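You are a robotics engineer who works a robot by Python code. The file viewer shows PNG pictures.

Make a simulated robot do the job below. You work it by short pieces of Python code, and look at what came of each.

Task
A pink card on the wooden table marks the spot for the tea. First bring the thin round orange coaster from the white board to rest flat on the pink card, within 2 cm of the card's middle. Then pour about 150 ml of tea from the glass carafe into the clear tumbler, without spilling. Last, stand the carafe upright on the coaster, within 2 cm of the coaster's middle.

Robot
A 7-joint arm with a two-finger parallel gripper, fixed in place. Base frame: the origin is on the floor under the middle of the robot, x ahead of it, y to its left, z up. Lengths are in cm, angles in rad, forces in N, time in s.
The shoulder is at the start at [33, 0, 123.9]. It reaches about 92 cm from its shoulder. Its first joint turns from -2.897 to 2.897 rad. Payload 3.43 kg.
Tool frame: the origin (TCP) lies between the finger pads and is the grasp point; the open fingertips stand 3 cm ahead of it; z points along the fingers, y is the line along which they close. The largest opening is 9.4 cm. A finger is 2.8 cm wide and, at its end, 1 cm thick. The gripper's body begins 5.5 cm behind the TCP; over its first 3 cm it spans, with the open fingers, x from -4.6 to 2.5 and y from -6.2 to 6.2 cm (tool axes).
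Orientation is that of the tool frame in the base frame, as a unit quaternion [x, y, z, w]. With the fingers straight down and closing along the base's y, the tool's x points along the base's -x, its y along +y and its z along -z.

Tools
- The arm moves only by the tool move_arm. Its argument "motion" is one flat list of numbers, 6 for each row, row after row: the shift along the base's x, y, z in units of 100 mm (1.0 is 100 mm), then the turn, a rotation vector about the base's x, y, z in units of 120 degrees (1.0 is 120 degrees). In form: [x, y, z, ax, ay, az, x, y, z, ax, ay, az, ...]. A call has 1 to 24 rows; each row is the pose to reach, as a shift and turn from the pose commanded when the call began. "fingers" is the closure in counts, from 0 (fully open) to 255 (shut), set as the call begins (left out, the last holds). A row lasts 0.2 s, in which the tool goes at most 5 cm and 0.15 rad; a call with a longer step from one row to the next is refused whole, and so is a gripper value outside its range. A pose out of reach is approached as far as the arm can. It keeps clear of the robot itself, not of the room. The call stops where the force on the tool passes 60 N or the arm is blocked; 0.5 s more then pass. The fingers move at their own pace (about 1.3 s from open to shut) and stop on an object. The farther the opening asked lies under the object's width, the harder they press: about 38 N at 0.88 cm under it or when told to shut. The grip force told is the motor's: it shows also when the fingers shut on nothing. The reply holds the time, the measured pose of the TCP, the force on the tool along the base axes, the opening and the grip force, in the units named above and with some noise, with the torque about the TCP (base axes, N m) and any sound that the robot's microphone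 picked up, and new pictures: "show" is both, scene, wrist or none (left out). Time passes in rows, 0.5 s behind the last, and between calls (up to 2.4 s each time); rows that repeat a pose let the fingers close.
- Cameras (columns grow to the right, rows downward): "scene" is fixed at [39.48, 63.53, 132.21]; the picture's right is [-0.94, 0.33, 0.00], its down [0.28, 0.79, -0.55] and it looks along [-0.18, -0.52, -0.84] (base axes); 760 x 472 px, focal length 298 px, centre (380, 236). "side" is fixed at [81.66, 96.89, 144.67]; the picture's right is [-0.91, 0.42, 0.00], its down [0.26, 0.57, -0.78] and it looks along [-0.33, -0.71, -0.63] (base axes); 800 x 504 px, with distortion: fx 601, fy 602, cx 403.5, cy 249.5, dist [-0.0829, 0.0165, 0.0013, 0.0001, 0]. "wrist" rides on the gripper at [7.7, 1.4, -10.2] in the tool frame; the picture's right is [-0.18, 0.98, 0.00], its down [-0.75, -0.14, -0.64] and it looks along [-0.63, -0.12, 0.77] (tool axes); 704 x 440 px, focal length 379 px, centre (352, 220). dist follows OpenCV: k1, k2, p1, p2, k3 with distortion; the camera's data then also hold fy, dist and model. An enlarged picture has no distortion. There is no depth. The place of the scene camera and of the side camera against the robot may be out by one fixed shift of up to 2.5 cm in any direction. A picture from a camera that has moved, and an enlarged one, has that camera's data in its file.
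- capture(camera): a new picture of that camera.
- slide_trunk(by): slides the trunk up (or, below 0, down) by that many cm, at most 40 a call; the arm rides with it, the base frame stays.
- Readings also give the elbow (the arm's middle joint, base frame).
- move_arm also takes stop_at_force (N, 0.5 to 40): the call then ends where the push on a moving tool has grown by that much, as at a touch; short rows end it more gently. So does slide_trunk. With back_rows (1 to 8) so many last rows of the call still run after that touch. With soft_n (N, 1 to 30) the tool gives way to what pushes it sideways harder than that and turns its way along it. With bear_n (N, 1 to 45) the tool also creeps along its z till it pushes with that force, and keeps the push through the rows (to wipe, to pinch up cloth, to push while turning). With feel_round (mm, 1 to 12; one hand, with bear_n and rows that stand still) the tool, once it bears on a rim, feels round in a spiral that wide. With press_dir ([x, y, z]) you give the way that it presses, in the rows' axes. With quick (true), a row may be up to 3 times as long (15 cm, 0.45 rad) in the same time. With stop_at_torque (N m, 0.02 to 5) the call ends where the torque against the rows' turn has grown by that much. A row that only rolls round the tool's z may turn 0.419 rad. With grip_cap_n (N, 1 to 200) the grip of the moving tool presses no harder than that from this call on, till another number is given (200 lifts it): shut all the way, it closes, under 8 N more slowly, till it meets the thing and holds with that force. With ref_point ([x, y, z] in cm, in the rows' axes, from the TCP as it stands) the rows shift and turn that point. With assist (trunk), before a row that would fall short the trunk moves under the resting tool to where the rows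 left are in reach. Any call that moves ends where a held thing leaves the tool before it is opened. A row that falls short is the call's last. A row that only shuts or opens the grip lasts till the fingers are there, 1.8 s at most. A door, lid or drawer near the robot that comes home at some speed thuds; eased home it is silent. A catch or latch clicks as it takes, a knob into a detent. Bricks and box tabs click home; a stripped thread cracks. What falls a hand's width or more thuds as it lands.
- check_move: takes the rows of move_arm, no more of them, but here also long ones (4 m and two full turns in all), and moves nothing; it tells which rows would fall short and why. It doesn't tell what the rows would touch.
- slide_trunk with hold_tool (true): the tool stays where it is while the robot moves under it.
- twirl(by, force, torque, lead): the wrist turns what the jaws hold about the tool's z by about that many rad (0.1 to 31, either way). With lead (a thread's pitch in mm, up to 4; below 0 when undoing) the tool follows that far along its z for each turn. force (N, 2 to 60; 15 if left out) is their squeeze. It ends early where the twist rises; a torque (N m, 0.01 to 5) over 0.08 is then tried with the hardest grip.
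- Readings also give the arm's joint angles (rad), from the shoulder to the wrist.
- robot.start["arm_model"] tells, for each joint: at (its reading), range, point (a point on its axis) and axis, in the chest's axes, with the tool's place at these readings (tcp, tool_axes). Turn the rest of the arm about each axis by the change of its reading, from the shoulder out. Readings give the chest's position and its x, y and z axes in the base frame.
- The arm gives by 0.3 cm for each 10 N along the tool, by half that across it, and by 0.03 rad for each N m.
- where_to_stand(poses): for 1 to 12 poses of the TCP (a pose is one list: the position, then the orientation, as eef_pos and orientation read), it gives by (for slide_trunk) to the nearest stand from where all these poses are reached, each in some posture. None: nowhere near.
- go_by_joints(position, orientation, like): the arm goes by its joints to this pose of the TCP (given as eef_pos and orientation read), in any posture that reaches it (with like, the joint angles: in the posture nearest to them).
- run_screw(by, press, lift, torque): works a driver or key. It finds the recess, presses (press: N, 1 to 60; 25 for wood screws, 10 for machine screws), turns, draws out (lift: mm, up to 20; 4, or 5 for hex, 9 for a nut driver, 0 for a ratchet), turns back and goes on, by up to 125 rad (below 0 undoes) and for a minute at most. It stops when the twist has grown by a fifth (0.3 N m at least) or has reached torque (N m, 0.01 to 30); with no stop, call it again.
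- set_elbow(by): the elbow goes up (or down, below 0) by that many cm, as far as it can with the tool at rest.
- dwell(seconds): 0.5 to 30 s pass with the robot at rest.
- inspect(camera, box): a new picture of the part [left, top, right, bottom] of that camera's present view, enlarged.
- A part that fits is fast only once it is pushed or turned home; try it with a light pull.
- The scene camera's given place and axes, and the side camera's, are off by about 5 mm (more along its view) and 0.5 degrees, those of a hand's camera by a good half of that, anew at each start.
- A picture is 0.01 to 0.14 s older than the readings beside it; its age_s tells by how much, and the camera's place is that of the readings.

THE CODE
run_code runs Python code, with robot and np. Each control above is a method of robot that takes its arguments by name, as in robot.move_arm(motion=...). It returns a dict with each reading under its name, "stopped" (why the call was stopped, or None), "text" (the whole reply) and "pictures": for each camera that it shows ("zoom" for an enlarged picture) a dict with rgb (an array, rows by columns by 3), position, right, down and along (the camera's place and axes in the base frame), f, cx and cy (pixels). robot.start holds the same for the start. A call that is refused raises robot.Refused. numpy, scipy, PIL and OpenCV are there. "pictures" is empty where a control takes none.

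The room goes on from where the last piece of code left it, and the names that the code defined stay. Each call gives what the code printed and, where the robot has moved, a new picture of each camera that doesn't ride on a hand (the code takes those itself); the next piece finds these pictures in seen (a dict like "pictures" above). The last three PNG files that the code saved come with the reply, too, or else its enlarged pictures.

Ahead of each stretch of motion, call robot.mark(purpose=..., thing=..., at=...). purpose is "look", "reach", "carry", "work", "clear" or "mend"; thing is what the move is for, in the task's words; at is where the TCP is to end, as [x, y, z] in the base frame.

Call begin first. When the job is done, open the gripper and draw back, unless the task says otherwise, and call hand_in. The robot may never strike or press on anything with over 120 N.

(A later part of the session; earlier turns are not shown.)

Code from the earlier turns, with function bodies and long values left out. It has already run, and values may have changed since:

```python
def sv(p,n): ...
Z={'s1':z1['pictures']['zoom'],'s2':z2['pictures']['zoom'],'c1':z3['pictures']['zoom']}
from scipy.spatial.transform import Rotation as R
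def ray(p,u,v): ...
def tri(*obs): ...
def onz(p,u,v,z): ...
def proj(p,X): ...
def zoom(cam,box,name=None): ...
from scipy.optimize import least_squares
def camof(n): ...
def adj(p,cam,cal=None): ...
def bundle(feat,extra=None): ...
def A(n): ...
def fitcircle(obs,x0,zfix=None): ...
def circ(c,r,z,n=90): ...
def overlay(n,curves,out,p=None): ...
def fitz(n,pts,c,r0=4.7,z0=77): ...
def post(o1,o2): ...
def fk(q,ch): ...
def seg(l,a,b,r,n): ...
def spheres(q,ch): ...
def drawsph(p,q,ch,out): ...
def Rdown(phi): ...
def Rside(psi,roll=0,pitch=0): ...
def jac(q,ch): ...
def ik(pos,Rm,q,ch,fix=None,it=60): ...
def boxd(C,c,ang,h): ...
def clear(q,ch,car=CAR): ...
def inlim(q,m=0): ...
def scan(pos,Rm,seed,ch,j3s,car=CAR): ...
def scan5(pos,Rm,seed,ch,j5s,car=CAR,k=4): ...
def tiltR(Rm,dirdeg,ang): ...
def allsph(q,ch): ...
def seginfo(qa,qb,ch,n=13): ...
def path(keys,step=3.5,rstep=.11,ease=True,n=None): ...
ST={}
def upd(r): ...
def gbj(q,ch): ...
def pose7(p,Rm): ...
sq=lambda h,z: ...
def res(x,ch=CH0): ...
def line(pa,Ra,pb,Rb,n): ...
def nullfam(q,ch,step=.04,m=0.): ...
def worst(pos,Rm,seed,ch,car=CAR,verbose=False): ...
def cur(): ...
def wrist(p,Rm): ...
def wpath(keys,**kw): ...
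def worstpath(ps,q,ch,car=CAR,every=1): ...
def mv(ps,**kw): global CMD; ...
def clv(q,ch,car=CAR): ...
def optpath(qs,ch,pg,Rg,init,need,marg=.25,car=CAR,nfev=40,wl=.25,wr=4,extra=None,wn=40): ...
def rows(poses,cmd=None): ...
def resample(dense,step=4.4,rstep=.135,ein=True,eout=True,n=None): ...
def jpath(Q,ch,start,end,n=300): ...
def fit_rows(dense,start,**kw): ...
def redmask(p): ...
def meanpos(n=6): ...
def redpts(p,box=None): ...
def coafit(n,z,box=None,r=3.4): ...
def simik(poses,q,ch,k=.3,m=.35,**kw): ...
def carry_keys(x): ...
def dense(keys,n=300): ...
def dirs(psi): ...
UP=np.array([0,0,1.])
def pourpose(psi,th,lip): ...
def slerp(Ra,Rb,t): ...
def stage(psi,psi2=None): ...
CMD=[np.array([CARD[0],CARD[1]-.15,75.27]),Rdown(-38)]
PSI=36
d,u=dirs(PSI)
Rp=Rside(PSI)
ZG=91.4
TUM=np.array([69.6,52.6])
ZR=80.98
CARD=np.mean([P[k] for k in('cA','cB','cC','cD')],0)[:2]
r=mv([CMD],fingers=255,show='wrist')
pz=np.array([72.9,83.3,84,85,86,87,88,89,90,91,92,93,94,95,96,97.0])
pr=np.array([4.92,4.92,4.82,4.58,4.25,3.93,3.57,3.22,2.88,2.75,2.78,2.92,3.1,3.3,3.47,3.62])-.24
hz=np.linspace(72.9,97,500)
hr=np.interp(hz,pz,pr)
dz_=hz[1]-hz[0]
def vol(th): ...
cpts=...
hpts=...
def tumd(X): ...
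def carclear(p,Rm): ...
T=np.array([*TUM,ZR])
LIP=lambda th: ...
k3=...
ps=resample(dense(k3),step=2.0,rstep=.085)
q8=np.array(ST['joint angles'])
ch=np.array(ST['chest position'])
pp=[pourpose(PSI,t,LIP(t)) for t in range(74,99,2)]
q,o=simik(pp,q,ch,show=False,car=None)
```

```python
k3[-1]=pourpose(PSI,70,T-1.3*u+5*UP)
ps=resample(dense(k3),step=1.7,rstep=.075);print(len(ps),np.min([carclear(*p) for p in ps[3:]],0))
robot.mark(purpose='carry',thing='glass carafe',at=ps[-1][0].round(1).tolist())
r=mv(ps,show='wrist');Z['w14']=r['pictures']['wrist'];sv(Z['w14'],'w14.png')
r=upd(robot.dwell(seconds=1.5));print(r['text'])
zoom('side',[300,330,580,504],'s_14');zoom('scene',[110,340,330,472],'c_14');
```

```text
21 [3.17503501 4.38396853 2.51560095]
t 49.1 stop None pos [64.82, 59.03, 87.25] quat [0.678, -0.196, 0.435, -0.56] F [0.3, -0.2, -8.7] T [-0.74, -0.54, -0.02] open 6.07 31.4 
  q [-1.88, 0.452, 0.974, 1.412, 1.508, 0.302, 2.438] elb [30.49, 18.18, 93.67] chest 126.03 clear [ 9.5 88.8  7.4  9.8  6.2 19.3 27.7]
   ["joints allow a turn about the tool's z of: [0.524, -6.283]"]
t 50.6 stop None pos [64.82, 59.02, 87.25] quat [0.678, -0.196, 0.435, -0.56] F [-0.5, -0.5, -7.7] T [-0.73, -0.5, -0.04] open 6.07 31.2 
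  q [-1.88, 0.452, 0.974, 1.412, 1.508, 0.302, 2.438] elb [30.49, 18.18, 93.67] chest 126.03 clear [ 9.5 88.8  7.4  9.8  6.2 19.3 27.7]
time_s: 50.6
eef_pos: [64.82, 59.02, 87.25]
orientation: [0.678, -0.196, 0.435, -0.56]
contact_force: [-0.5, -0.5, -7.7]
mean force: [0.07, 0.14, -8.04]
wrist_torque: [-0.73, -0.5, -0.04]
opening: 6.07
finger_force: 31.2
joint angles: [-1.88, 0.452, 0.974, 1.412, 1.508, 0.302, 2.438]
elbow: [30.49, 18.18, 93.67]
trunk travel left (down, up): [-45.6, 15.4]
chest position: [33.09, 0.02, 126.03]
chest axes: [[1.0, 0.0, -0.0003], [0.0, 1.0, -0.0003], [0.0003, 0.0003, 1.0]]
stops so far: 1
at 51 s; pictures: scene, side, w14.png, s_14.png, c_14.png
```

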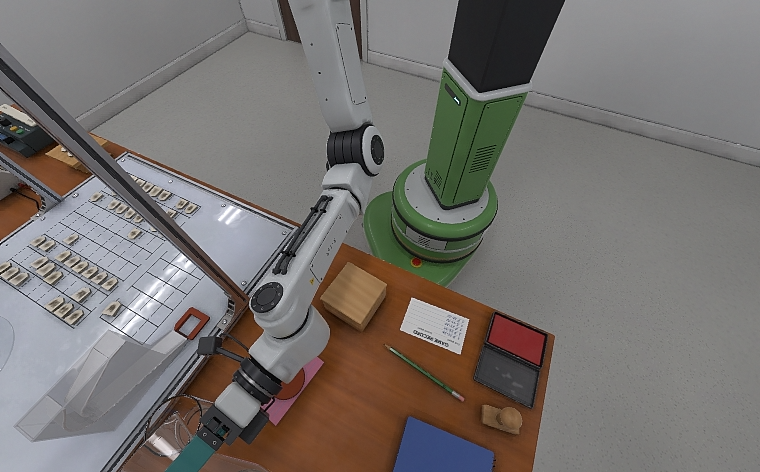

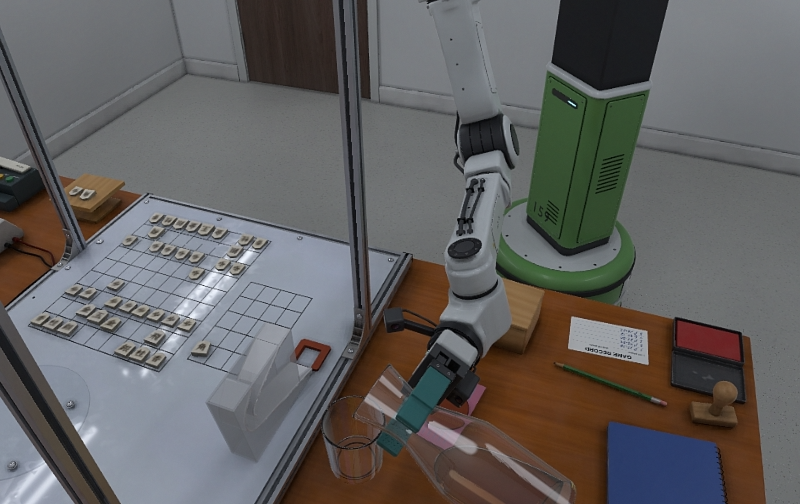

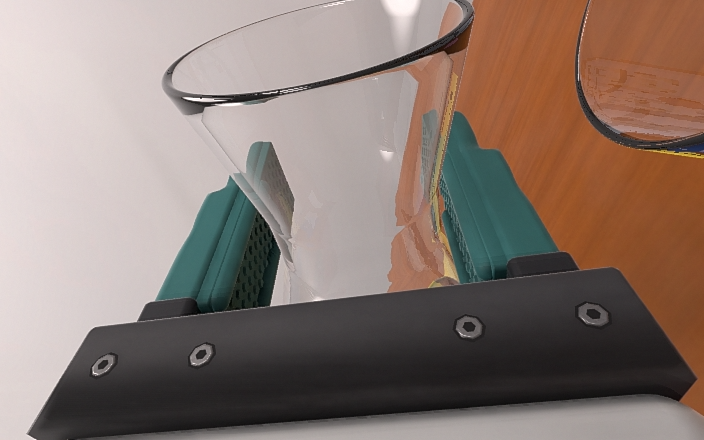

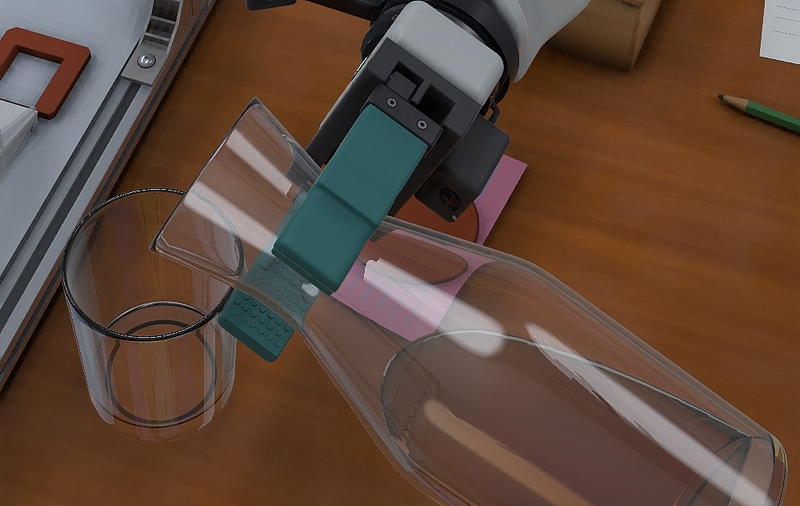

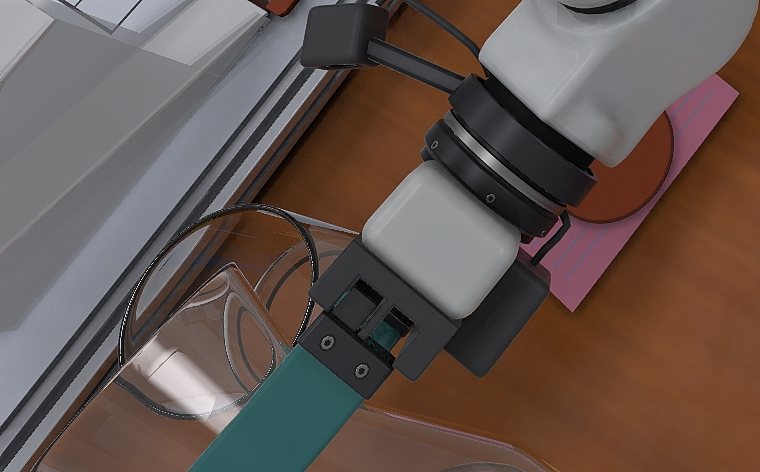

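```python
W_FULL=-8.04
pc,Rc=cur()
def carcurves(p,Rm,zs=((72.4,4.92),(83.3,4.92),(87,3.93),(91,2.75),(97,3.7))):
    t=np.linspace(0,6.283,160);return [p+np.c_[np.full(160,z-ZG),r_*np.cos(t),r_*np.sin(t)]@Rm.T for z,r_ in zs]
def fitcar(obs,pc,Rc):
    def pose(x): return pc+Rc@x[:3],Rc@R.from_rotvec([0,x[3],x[4]]).as_matrix()
    def res(x):
        p,Rm=pose(x);r=[]
        for n,kind,pts in obs:
            for u_,v_ in pts:
                o_,d_=ray(A(n),u_,v_);ol=Rm.T@(o_-p);dl=Rm.T@d_
                t0=-(ol@dl);t=np.linspace(t0-22,t0+22,2200)[:,None];X=ol+t*dl;z=X[:,0]+ZG;rr=np.hypot(X[:,1],X[:,2])
                if kind=='rim': r.append(np.hypot(z-96.93,rr-3.55).min()-.15)
                else:
                    ok=(z>72.2)&(z<97);r.append((rr-np.interp(z,np.r_[72,pz[1:]],np.r_[4.92,pr[1:]+.24]))[ok].min() if ok.any() else 1)
        return np.r_[np.array(r)/.05,x[:3]/[.5,.15,.5],x[3:]/.1]
    s=least_squares(res,np.zeros(5),diff_step=None,x_scale=[1,1,1,.1,.1]);return s.x,pose(s.x),s.fun[:-5].round(1)
obs=[('s_14','sil',[(560,283),(650,343),(740,405),(430,500),(370,432),(330,372),(250,296),(200,270),(450,236),(285,133)]),
     ('w14','rim',[(162,79),(183,112),(290,96),(400,70),(474,18),(215,37),(300,7)]),('w14','sil',[(215,155),(250,200),(281,280),(461,90),(447,160),(440,210)])]
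x,(pk,Rk),f=fitcar(obs,pc,Rc);print(x.round(3),f)
print('tool tilt',np.degrees(np.arccos(Rc[2,0])).round(1),'carafe tilt',np.degrees(np.arccos(Rk[2,0])).round(1),'axis az',np.degrees(np.arctan2(Rk[1,0],Rk[0,0])).round(1))
rim=carcurves(pk,Rk)[-1];lip=rim[rim[:,2].argmin()];print('lip',lip.round(2),'along u',((lip-T)@u).round(2),'along d',((lip-T)@d).round(2))
overlay('s_14',carcurves(pk,Rk)+[circ(TUM,4.02,ZR)],'o1.png');overlay('w14',carcurves(pk,Rk)+[circ(TUM,4.02,ZR)],'o2.png')
```

```text
[-0.421  0.172 -0.088 -0.015 -0.002] [-2.4  0.6  2.2  2.1  0.4 -0.7 -1.1 -2.6 -0.1 -2.4 -0.7  3.6 -1.6 -0.6 -0.6 -0.7  0.3 -0.5 -1.2  1.   0.8  0.6 -0.3]
tool tilt 68.3 carafe tilt 68.1 axis az -53.1
lip [68.5  53.97 85.58] along u -1.76 along d -0.08
at 51 s; pictures: o1.png, o2.png
```

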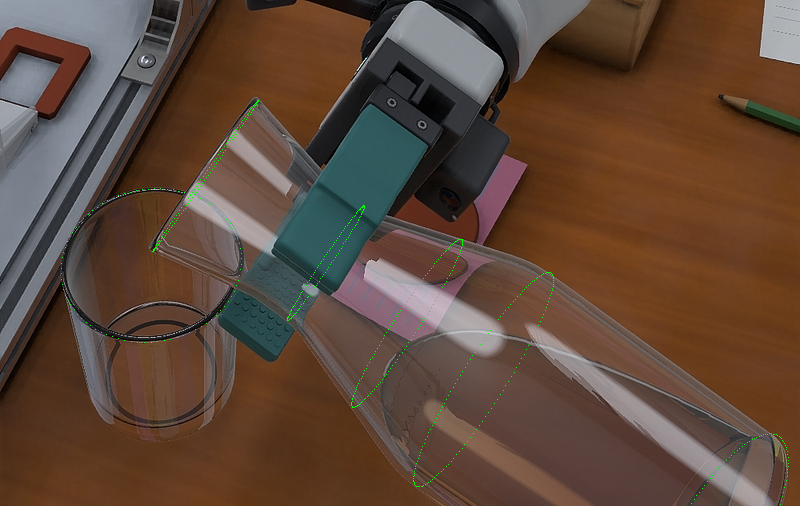

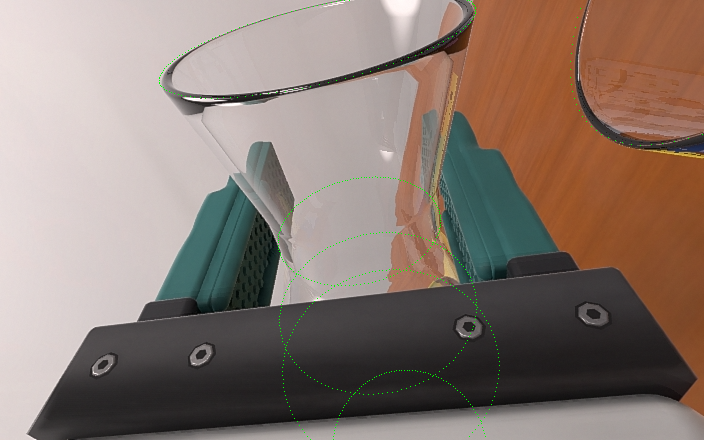

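```python
LIP=lambda th:T-1.15*u+np.interp(th,[70,82,88],[5,3.0,2.7])*UP
TH=70.
def tilt(ths,**kw):
    global TH
    r=mv([pourpose(PSI,t,LIP(t)) for t in ths],**kw);TH=ths[-1]
    mf=r.get('mean force');print('   cmd',TH,'tool tilt',np.degrees(np.arccos(cur()[1][2,0])).round(1),'poured by weight',None if mf is None else round((mf[2]-W_FULL)/9.81*1000))
    return r
robot.mark(purpose='work',thing='tea',at=pourpose(PSI,90,LIP(90))[0].round(1).tolist())
r=tilt([71.2,73.5,76,78.3,80.3,82,83.3,84.3,85,85.5,86,86,86,86],show='wrist');sv(r['pictures']['wrist'],'w15.png')
zoom('side',[300,350,520,490],'s_15');
```

```text
t 53.5 stop None pos [65.52, 58.25, 87.16] quat [0.641, -0.294, 0.347, -0.618] F [-0.2, -0.7, -8.2] T [-0.68, -0.52, -0.02] open 6.07 31.2 
  q [-1.876, 0.433, 0.979, 1.428, 1.538, 0.29, 2.721] elb [30.51, 17.66, 93.27] chest 126.03 clear [ 8.6 88.7  7.2  8.6  5.7 19.4 27.6]
   ['mean force: [-0.08, -0.17, -8.21]', "joints allow a turn about the tool's z of: [0.175, -6.283]"]
   cmd 86 tool tilt 85.3 poured by weight -17
at 54 s; pictures: scene, side, w15.png, s_15.png
```

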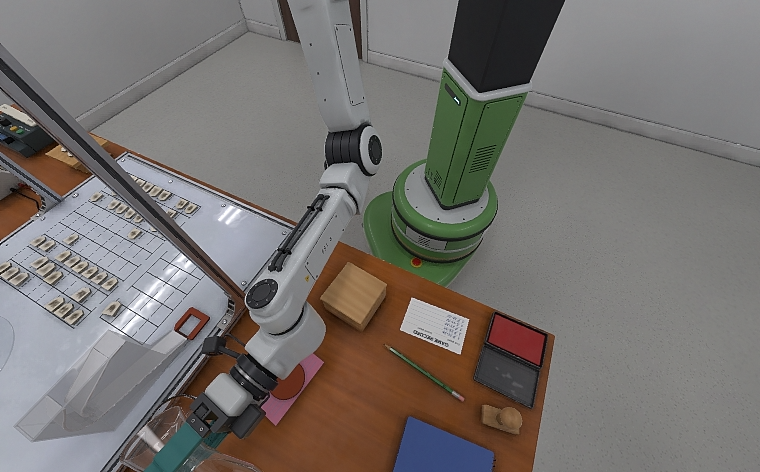

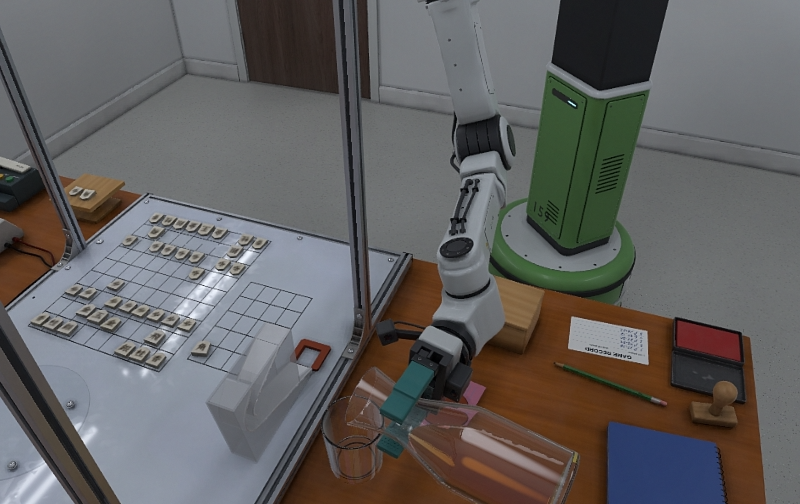

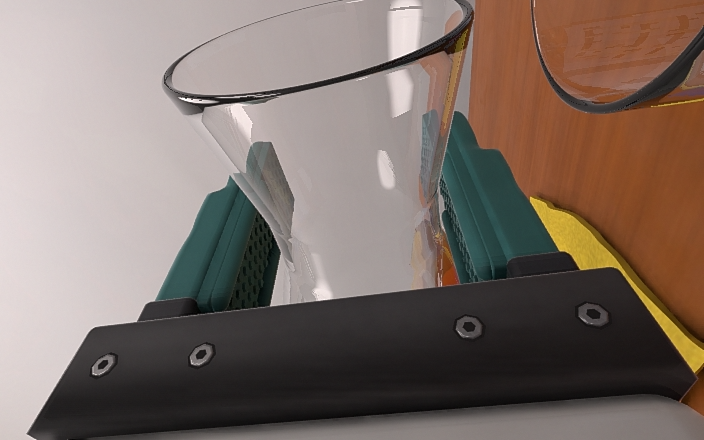

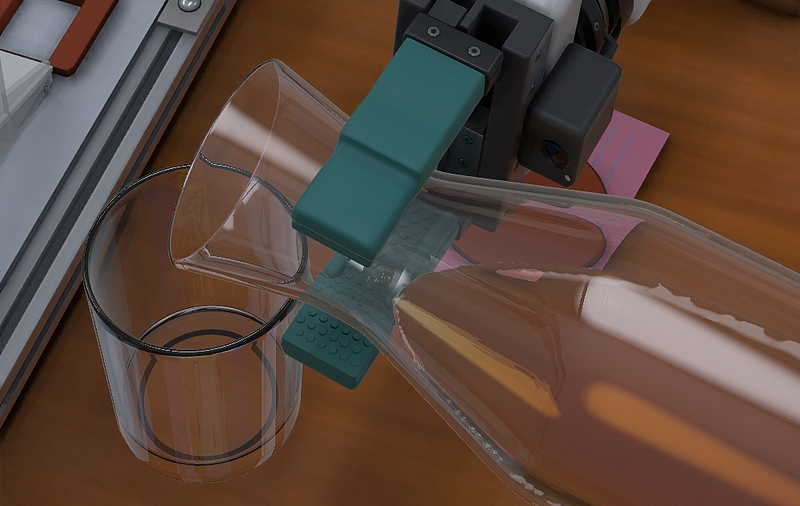

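```python
r=tilt([86.4,86.8,87.2,87.6,88,88,88,88],show='wrist');sv(r['pictures']['wrist'],'w15.png')
zoom('side',[300,350,520,490],'s_16');
```

```text
t 55.5 stop None pos [65.63, 58.12, 87.07] quat [0.638, -0.306, 0.334, -0.622] F [0.0, 0.2, -7.7] T [-0.71, -0.52, -0.03] open 6.07 30.8 
  q [-1.88, 0.435, 0.997, 1.436, 1.587, 0.279, 2.705] elb [30.51, 17.66, 93.27] chest 126.03 clear [ 8.6 88.7  7.4  8.5  5.7 19.4 27.6]
   ['mean force: [0.31, -0.08, -7.91]', "joints allow a turn about the tool's z of: [0.175, -6.283]"]
   cmd 88 tool tilt 87.4 poured by weight 13
at 57 s; pictures: scene, side, w15.png, s_16.png
```

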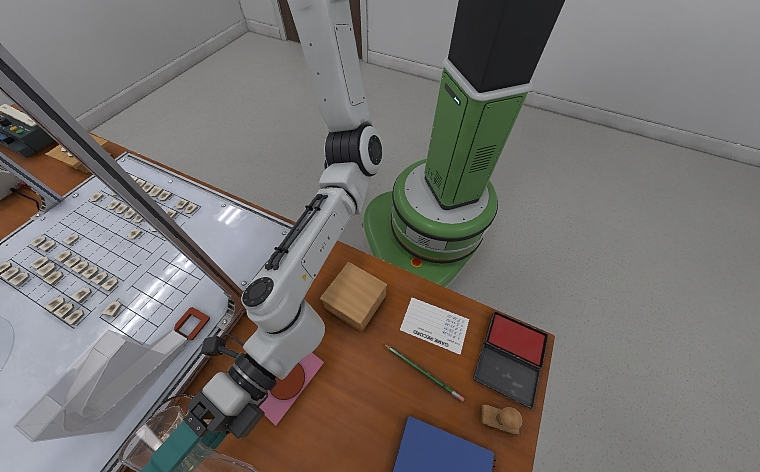

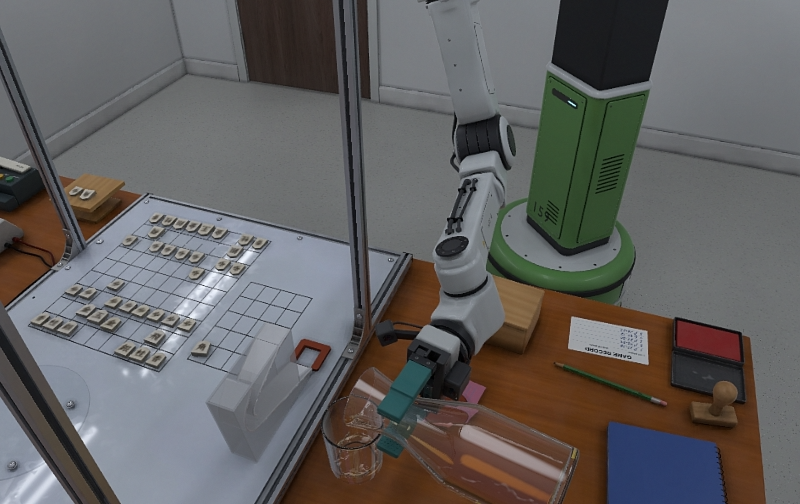

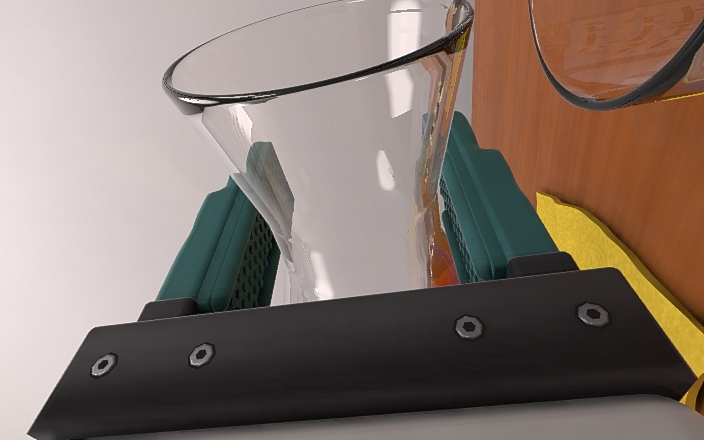

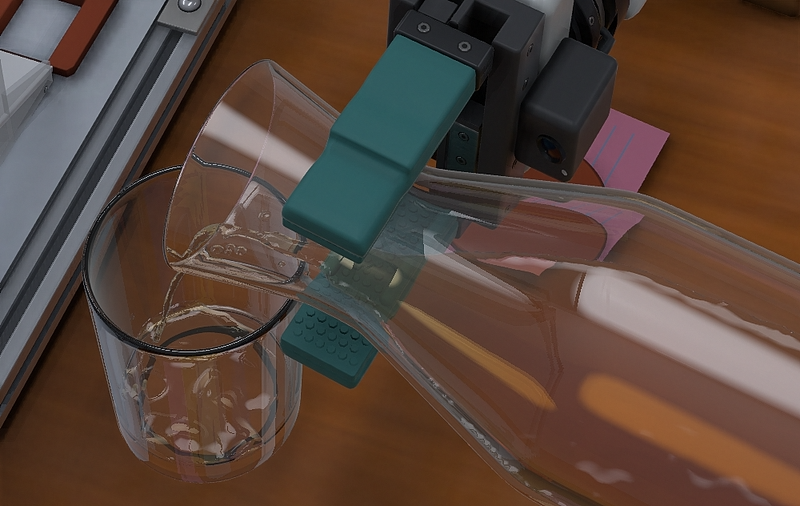

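```python
r=tilt([88.3,88.6,88.9,89.2,89.5,89.8,90.1,90.4,90.7,91,91,91,91,91])
zoom('side',[305,385,415,490],'s_17');
```

```text
t 62.2 stop None pos [65.65, 58.13, 87.45] quat [-0.628, 0.323, -0.317, 0.633] F [0.6, 0.2, -7.2] T [-0.64, -0.44, -0.03] open 6.07 31.5 
  q [-1.887, 0.429, 1.002, 1.449, 1.599, 0.278, 2.747] elb [30.55, 17.21, 93.17] chest 126.03 clear [ 8.5 88.7  7.4  8.5  6.  19.3 27.5]
   ['mean force: [-0.13, -0.11, -7.41]', "joints allow a turn about the tool's z of: [0.175, -5.76]"]
   cmd 91 tool tilt 90.6 poured by weight 64
at 63 s; pictures: scene, side, s_17.png
```

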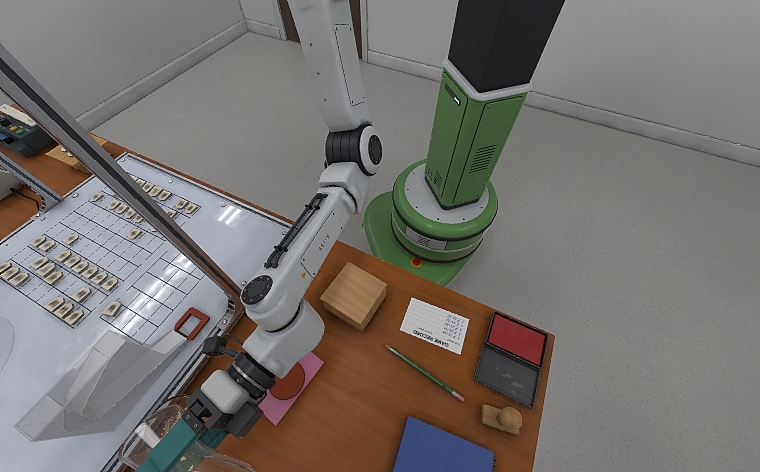

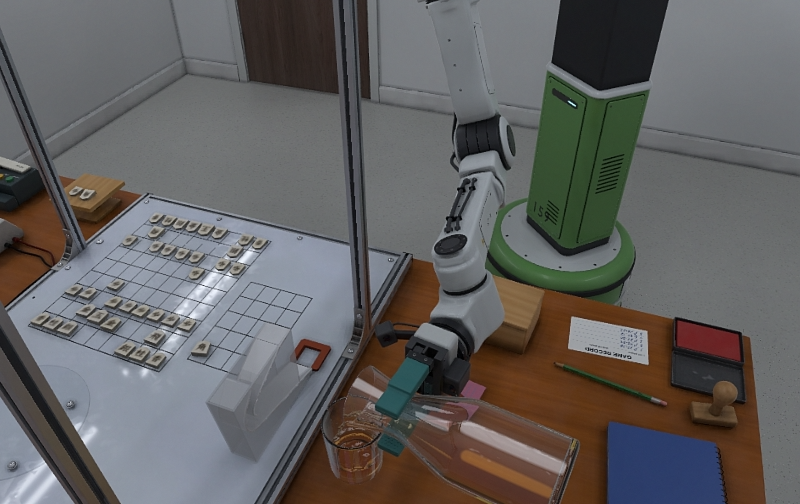

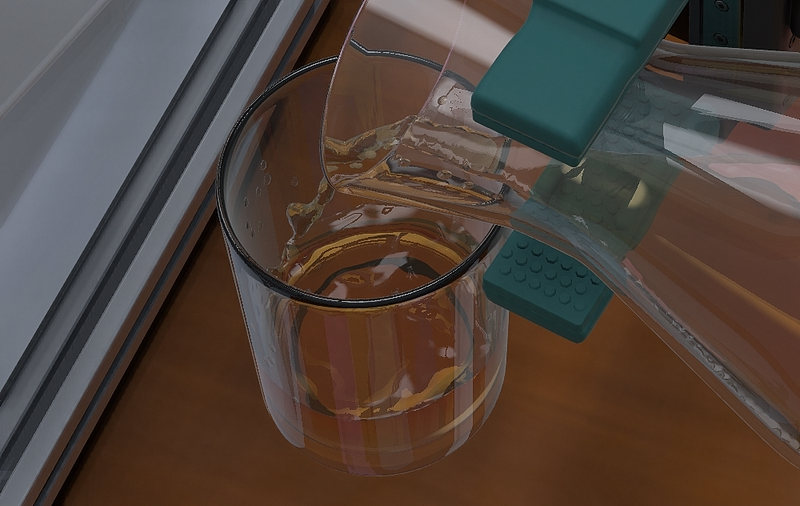

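```python
rin=lambda z:3.45+(z-73.0)*(3.76-3.45)/8
def tvol(z): a,b=rin(73.),rin(z);return np.pi*(z-73.)*(a*a+a*b+b*b)/3
from scipy.optimize import brentq
def level(n,u_,v_):
    z=brentq(lambda z:np.linalg.norm(onz(A(n),u_,v_,z)[:2]-TUM)-rin(z),72.5,80.5);return round(z,2),round(tvol(z))
print(level('s_17',375,418))
def marks(n,out):
    cs=[]
    for V in(0,50,100,150):
        z=brentq(lambda z:tvol(z)-V,72.9,81);t=np.radians(np.linspace(20,130,40));cs.append(np.c_[TUM[0]+rin(z)*np.cos(t),TUM[1]+rin(z)*np.sin(t),np.full(40,z)])
    overlay(n,cs,out)
r=robot.inspect(camera='side',box=[305,385,415,490]);Z['s_18']=r['pictures']['zoom'];sv(Z['s_18'],'s_18.png');marks('s_18','o1.png');print(r['text'])
```

```text
(75.07, 79)
4.70 times; it has an f, cx and cy of its own
at 66 s; pictures: s_18.png, o1.png
```

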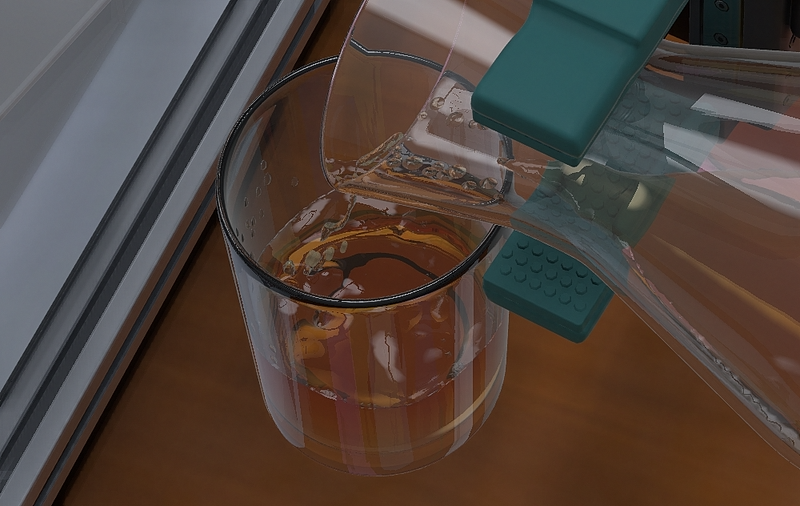

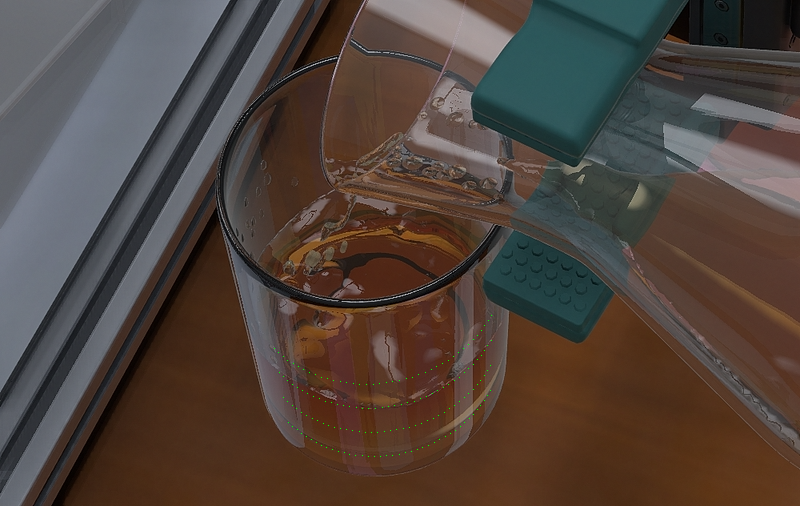

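```python
r=tilt([91.4,91.8,92.2,92.6,92.9,93.2]+[93.2]*8)
r=robot.inspect(camera='side',box=[305,385,415,490]);Z['s_19']=r['pictures']['zoom'];sv(Z['s_19'],'s_19.png');marks('s_19','o1.png')
```

```text
t 71.3 stop None pos [65.71, 57.8, 87.66] quat [-0.621, 0.334, -0.306, 0.64] F [0.6, 0.1, -6.9] T [-0.64, -0.42, -0.02] open 6.07 31.1 
  q [-1.888, 0.428, 1.011, 1.459, 1.627, 0.271, 2.758] elb [30.65, 17.55, 93.07] chest 126.03 clear [ 8.3 88.7  7.7  8.3  6.2 19.3 27.5]
   ['mean force: [-0.07, -0.07, -6.79]', "joints allow a turn about the tool's z of: [0.175, -5.76]"]
   cmd 93.2 tool tilt 92.7 poured by weight 127
at 72 s; pictures: scene, side, s_19.png, o1.png
```

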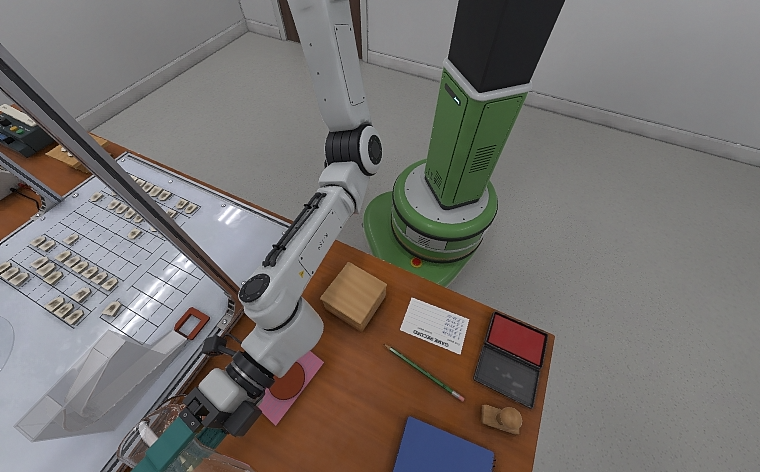

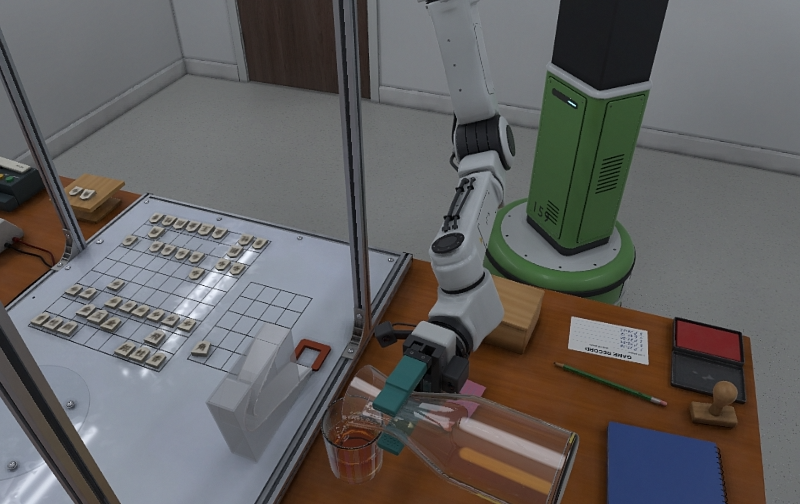

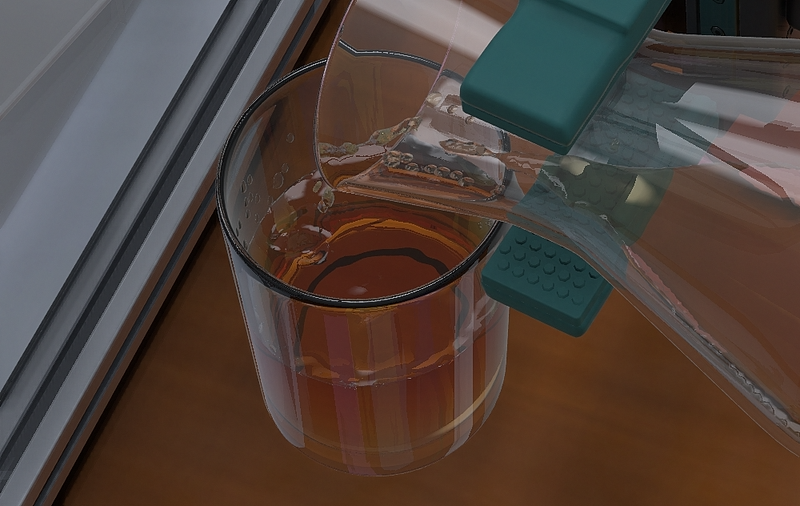

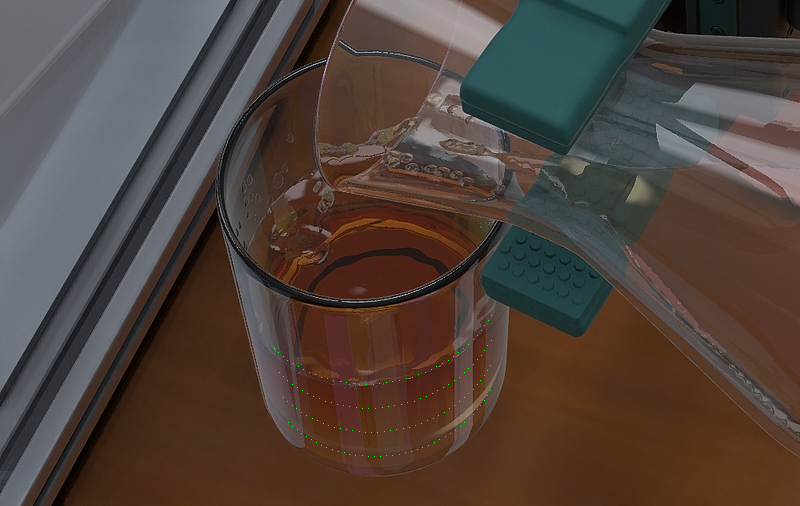

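```python
r=robot.dwell(seconds=2.5);print(r['time_s'],r['mean force'],round((r['mean force'][2]-W_FULL)/9.81*1000),r['wrist_torque'])
r=robot.inspect(camera='side',box=[305,385,415,490]);Z['s_20']=r['pictures']['zoom'];sv(Z['s_20'],'s_20.png');marks('s_20','o1.png')
```

```text
77.3 [0.19, 0.0, -6.59] 148 [-0.57, -0.39, 0.02]
at 78 s; pictures: scene, side, s_20.png, o1.png
```

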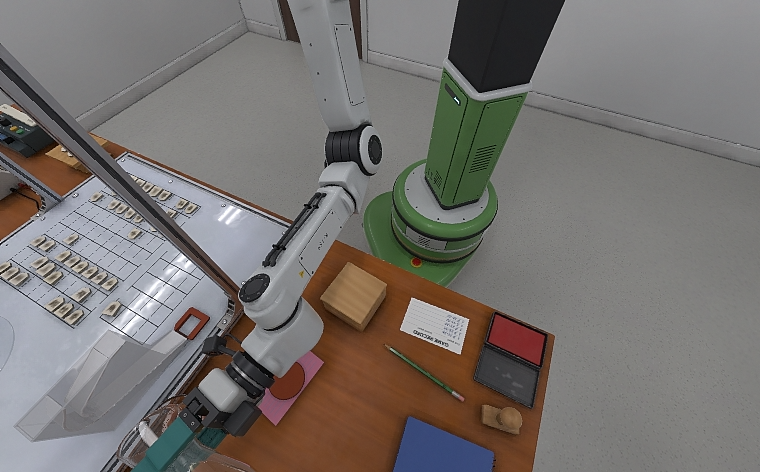

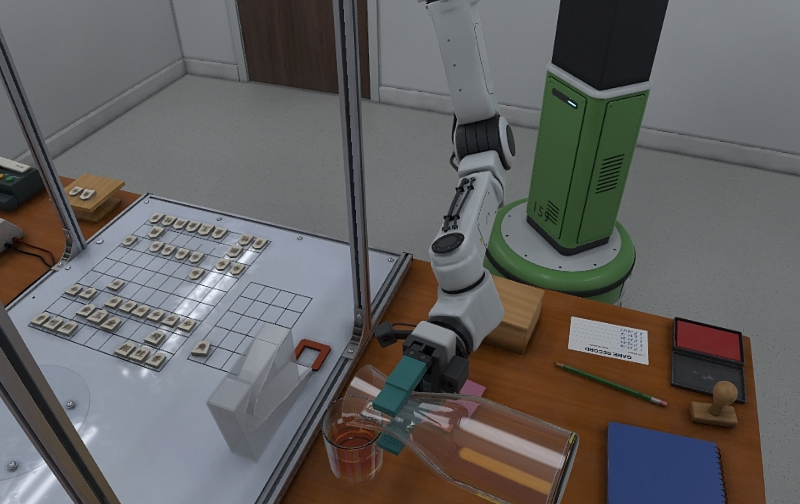

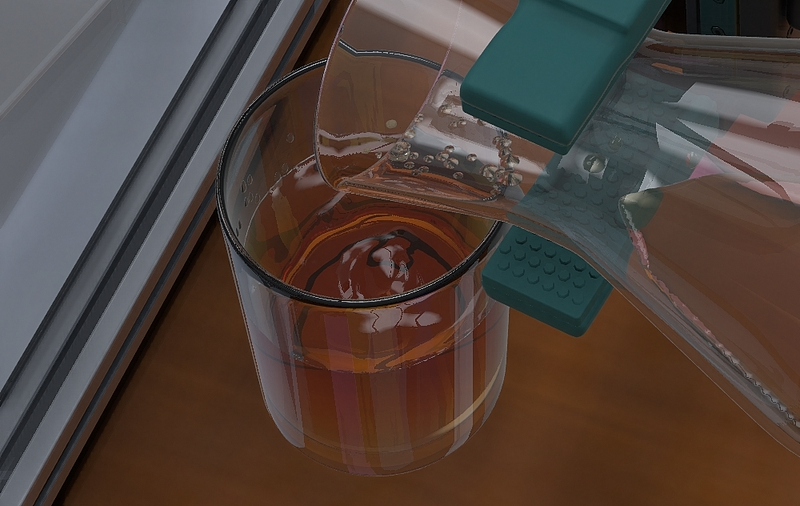

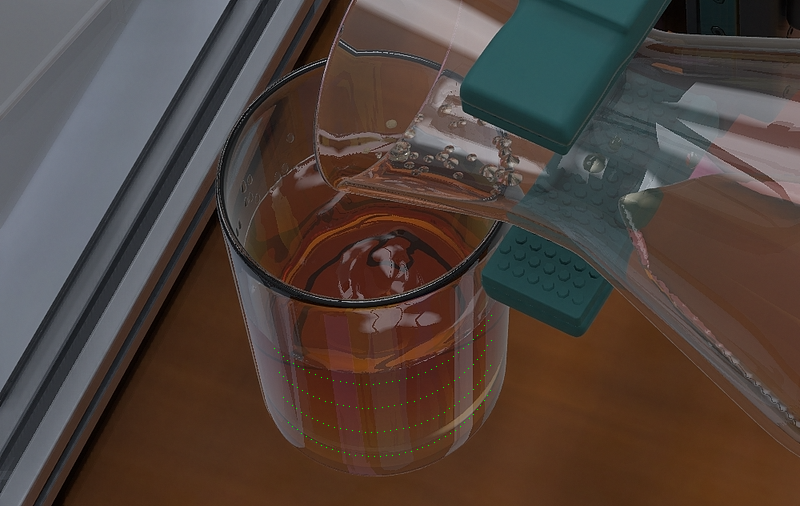

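```python
COA2=np.array(coafit('w10',72.5,[240,20,480,300])[0]);print(COA2,coafit('s_13',72.5,[90,290,230,415]),CARD)
COA2=np.array([54.68,50.0])
pe=np.array([*COA2,93.4])-.15*u+[.05,-.12,0]
k4=[CMD,pourpose(PSI,82,LIP(82)),pourpose(PSI,70,LIP(70)),([63.6,58.3,92.4],Rside(PSI,52)),([60,55.8,94.8],Rside(PSI,29)),([56,51.3,94.8],Rside(PSI,7)),(pe,Rp)]
ps=resample(dense(k4),step=1.9,rstep=.08,n=24)
q9=np.array(ST['joint angles']);ch=np.array(ST['chest position']);q,o=simik(ps,q9,ch,show=False,car=None)
cc=np.array([carclear(*p) for p in ps]);print(q.round(2),o[:,10].max(),o[:,11:].min(0).round(1),cc.T.round(1))
assert o[:,11].min()>6 and cc[:,2].min()>1.3 and cc[:,0].min()>1.5
robot.mark(purpose='carry',thing='glass carafe',at=[54.7,50.0,92.1])
r=mv(ps,show='wrist');Z['w21']=r['pictures']['wrist'];sv(Z['w21'],'w21.png')
zoom('side',[305,385,415,490],'s_21t');zoom('side',[360,240,560,450],'s_21');
```

```text
[54.69 50.04] (array([54.63, 50.1 ]), np.float64(0.035), 52) [54.69129015 50.02155776]
[-2.18  0.02  0.81  1.97  1.98  0.82  0.99] 0.0040406520954259706 [ 8.5 88.6  6.9  8.5  5.3 17.9 25. ] [[10.5  9.5  7.9  6.4  5.1  4.2  3.8  3.8  4.1  4.3  4.5  4.4  4.2  3.9  3.6  3.4  3.3  3.4  3.4  3.3  3.1  2.7  2.2  2. ]
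 [ 2.6  2.7  2.8  3.   3.4  4.   4.9  6.1  6.7  7.2  7.5  7.5  7.4  7.1  6.9  6.6  6.3  5.9  5.7  5.5  5.5  5.7  6.   6.2]
 [ 1.9  1.7  1.5  1.5  1.6  2.1  3.1  4.1  5.4  6.4  7.4  8.2  8.8  9.3  9.9 10.3 10.7 11.3 11.8 12.2 12.5 12.6 12.6 12.6]]
t 83.9 stop None pos [54.72, 49.98, 93.51] quat [0.673, 0.219, 0.671, -0.223] F [0.5, -0.7, -5.7] T [0.0, -0.04, 0.0] open 6.06 30.9 
  q [-2.11, 0.014, 0.752, 1.977, 1.993, 0.815, 0.984] elb [33.59, 4.3, 88.9] chest 126.06 clear [ 9.  88.6 10.8 13.4  8.7 18.8 25. ]
   ["joints allow a turn about the tool's z of: [1.92, -3.84]"]
at 84 s; pictures: scene, side, w21.png, s_21t.png, s_21.png
```

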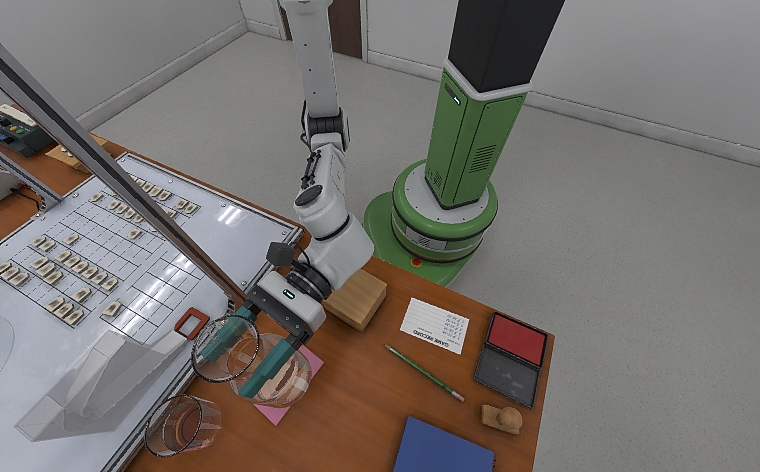

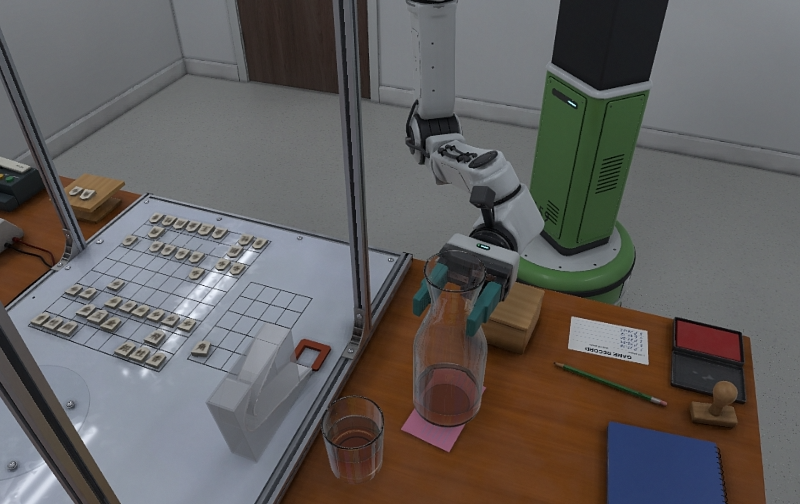

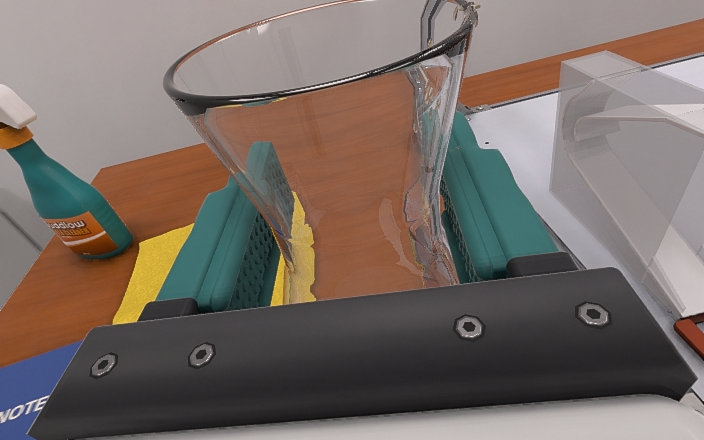

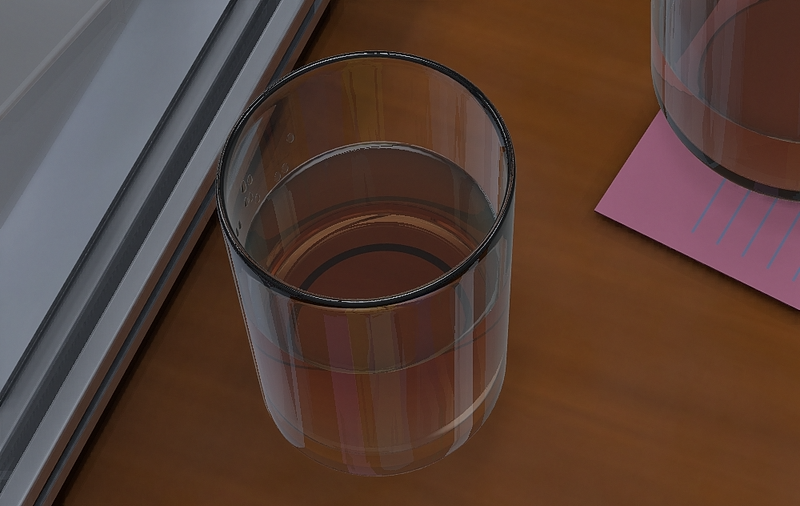

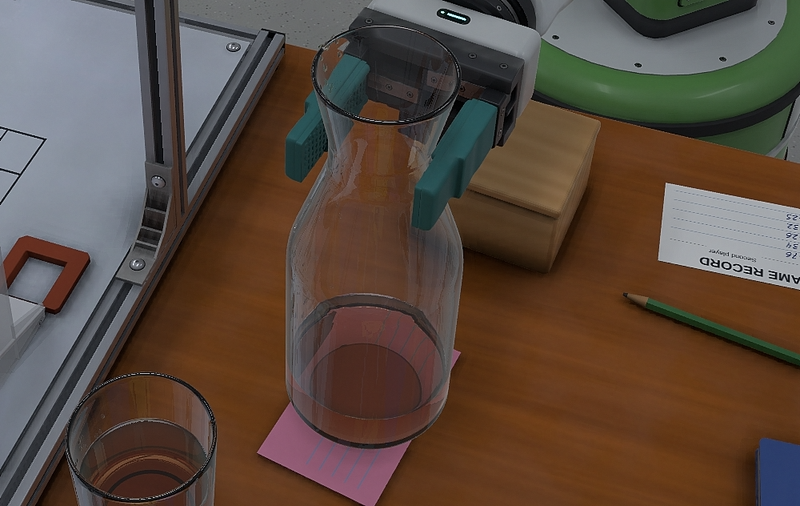

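```python
print('tum level',fitz('s_21t',[(370,372),(375,144),(300,360),(450,349),(290,174),(460,170),(246,243),(495,218)],TUM,3.6,77.5),level('s_21t',370,372))
print('tum line',level('s_21t',375,453))
zoom('side',[400,350,510,435],'s_21b');zoom('side',[322,420,392,485],'s_21c');zoom('scene',[185,305,325,415],'c_21')
```

```text
tum level (array([77.35,  3.59]), np.float64(0.05)) (77.47, 176)
tum line (73.18, 7)
at 84 s; pictures: s_21b.png, s_21c.png, c_21.png
```

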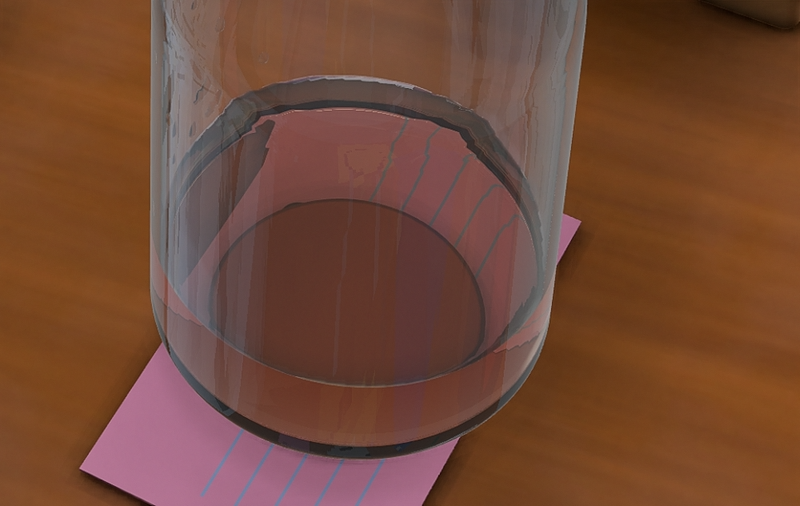

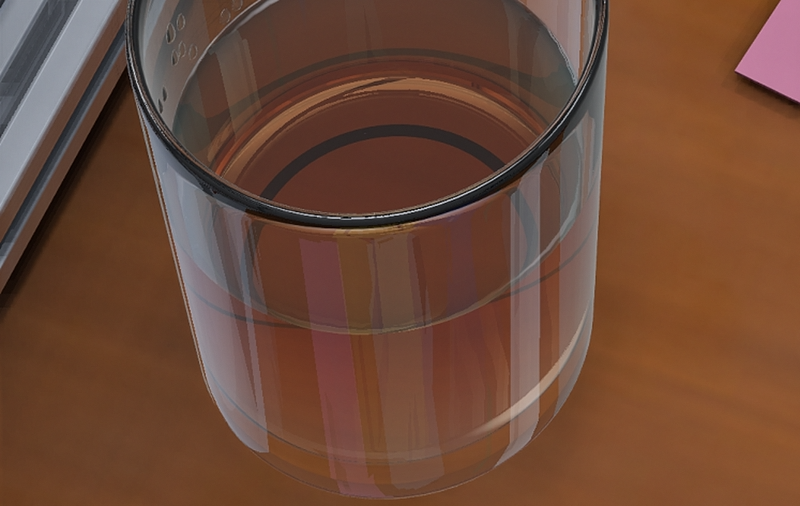

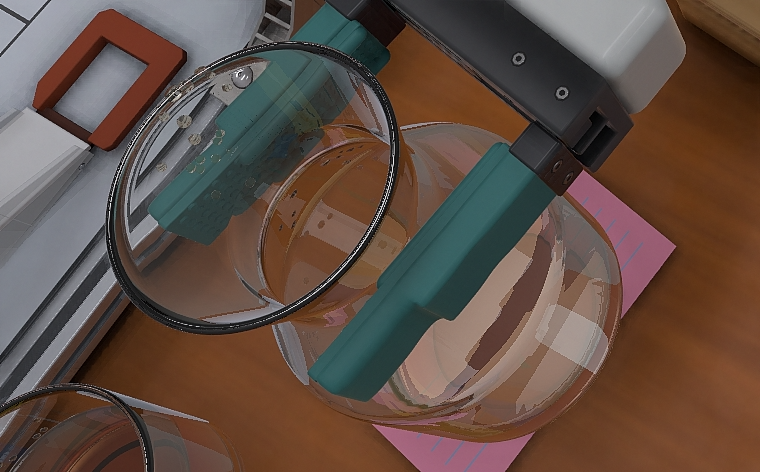

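```python
pc,Rc=cur()
obs=[('s_21b','sil',[(151,60),(150,200),(152,290),(585,30),(570,150),(555,280)]),
     ('s_21','rim',[(312,67),(385,25),(460,80),(390,124)]),('c_21','rim',[(106,215),(290,41),(401,150),(220,335)]),
     ('w21','rim',[(163,82),(183,113),(290,97),(400,70),(215,39),(300,8)])]
x,(pk,Rk),f=fitcar(obs,pc,Rc);print(x.round(3),f)
base=pk+Rk[:,0]*(72.22-ZG);print('base',base.round(2),'axis',Rk[:,0].round(3))
lv=fitz('s_21b',[(375,386),(345,77),(250,360),(480,355),(240,100),(460,105),(166,230),(543,250)],base[:2],4.6,76);print('level now',lv,'above base',lv[0][0]-base[2])
def nearz(n,u_,v_,c,r_): return brentq(lambda z:np.linalg.norm(onz(A(n),u_,v_,z)[:2]-c)-r_,68,82)
a=nearz('s_21b',375,386,base[:2],4.7)-nearz('s_21b',370,459,base[:2],4.7);b=nearz('s_body',410,348,np.array([45.3,57.37]),4.7)-nearz('s_body',385,458,np.array([45.3,57.37]),4.7)
print(a,b,'poured',np.pi*4.66**2*(b-a),np.pi*4.66**2*((77.31-72.22)-(lv[0][0]-base[2])))
```

```text
[-0.305 -0.154 -0.076  0.005 -0.002] [-0.1 -0.4 -1.9 -1.2 -1.2 -0.6  1.  -0.6 -2.4  0.2 -0.7 -2.2  1.3  3.7 -0.6  2.8 -0.9  0.9 -1.  -2.3]
base [54.59 50.17 74.03] axis [-0.001 -0.006  1.   ]
level now (array([76.92,  4.6 ]), np.float64(0.06)) above base 2.893148917401433
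2.8294163318620207 5.2048746920656725 poured 162.05749744465606 149.87262865512233
at 84 s; pictures: none, as the robot has not moved
```

```python
p0=CMD[0]+[.07,-.1,0]
ps=[(p0-[0,0,dz],Rp) for dz in(.4,.8,1.1,1.25,1.37,1.47,1.57,1.67,1.77,1.87,1.97,2.07)]
robot.mark(purpose='carry',thing='glass carafe',at=[54.8,49.9,92.0])
r=mv(ps,stop_at_force=5)
r=robot.dwell(seconds=.5);print(r['mean force'],r['wrist_torque'],r['eef_pos'])
zoom('side',[400,350,510,445],'s_22');
```

```text
t 86.2 stop stopped in row 8: the force on the tool changed by as much as was asked; the commanded pose now lies on the row's line, as far along as the tool got pos [54.74, 50.12, 92.07] quat [0.674, 0.222, 0.671, -0.218] F [-0.2, -0.3, -2.9] T [0.06, -0.07, 0.0] open 6.06 30.2 
  q [-2.105, 0.007, 0.74, 1.948, 1.967, 0.812, 1.021] elb [33.56, 3.73, 88.73] chest 126.06 clear [ 8.9 88.6  9.5 12.9  8.6 18.9 25.2]
   ["joints allow a turn about the tool's z of: [1.92, -4.014]", "stopped in row 8: the force on the tool changed by as much as was asked; the commanded pose now lies on the row's line, as far along as the tool got"]
[-0.13, -0.12, -2.73] [0.04, -0.01, 0.02] [54.74, 50.12, 92.07]
at 87 s; pictures: scene, side, s_22.png
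```

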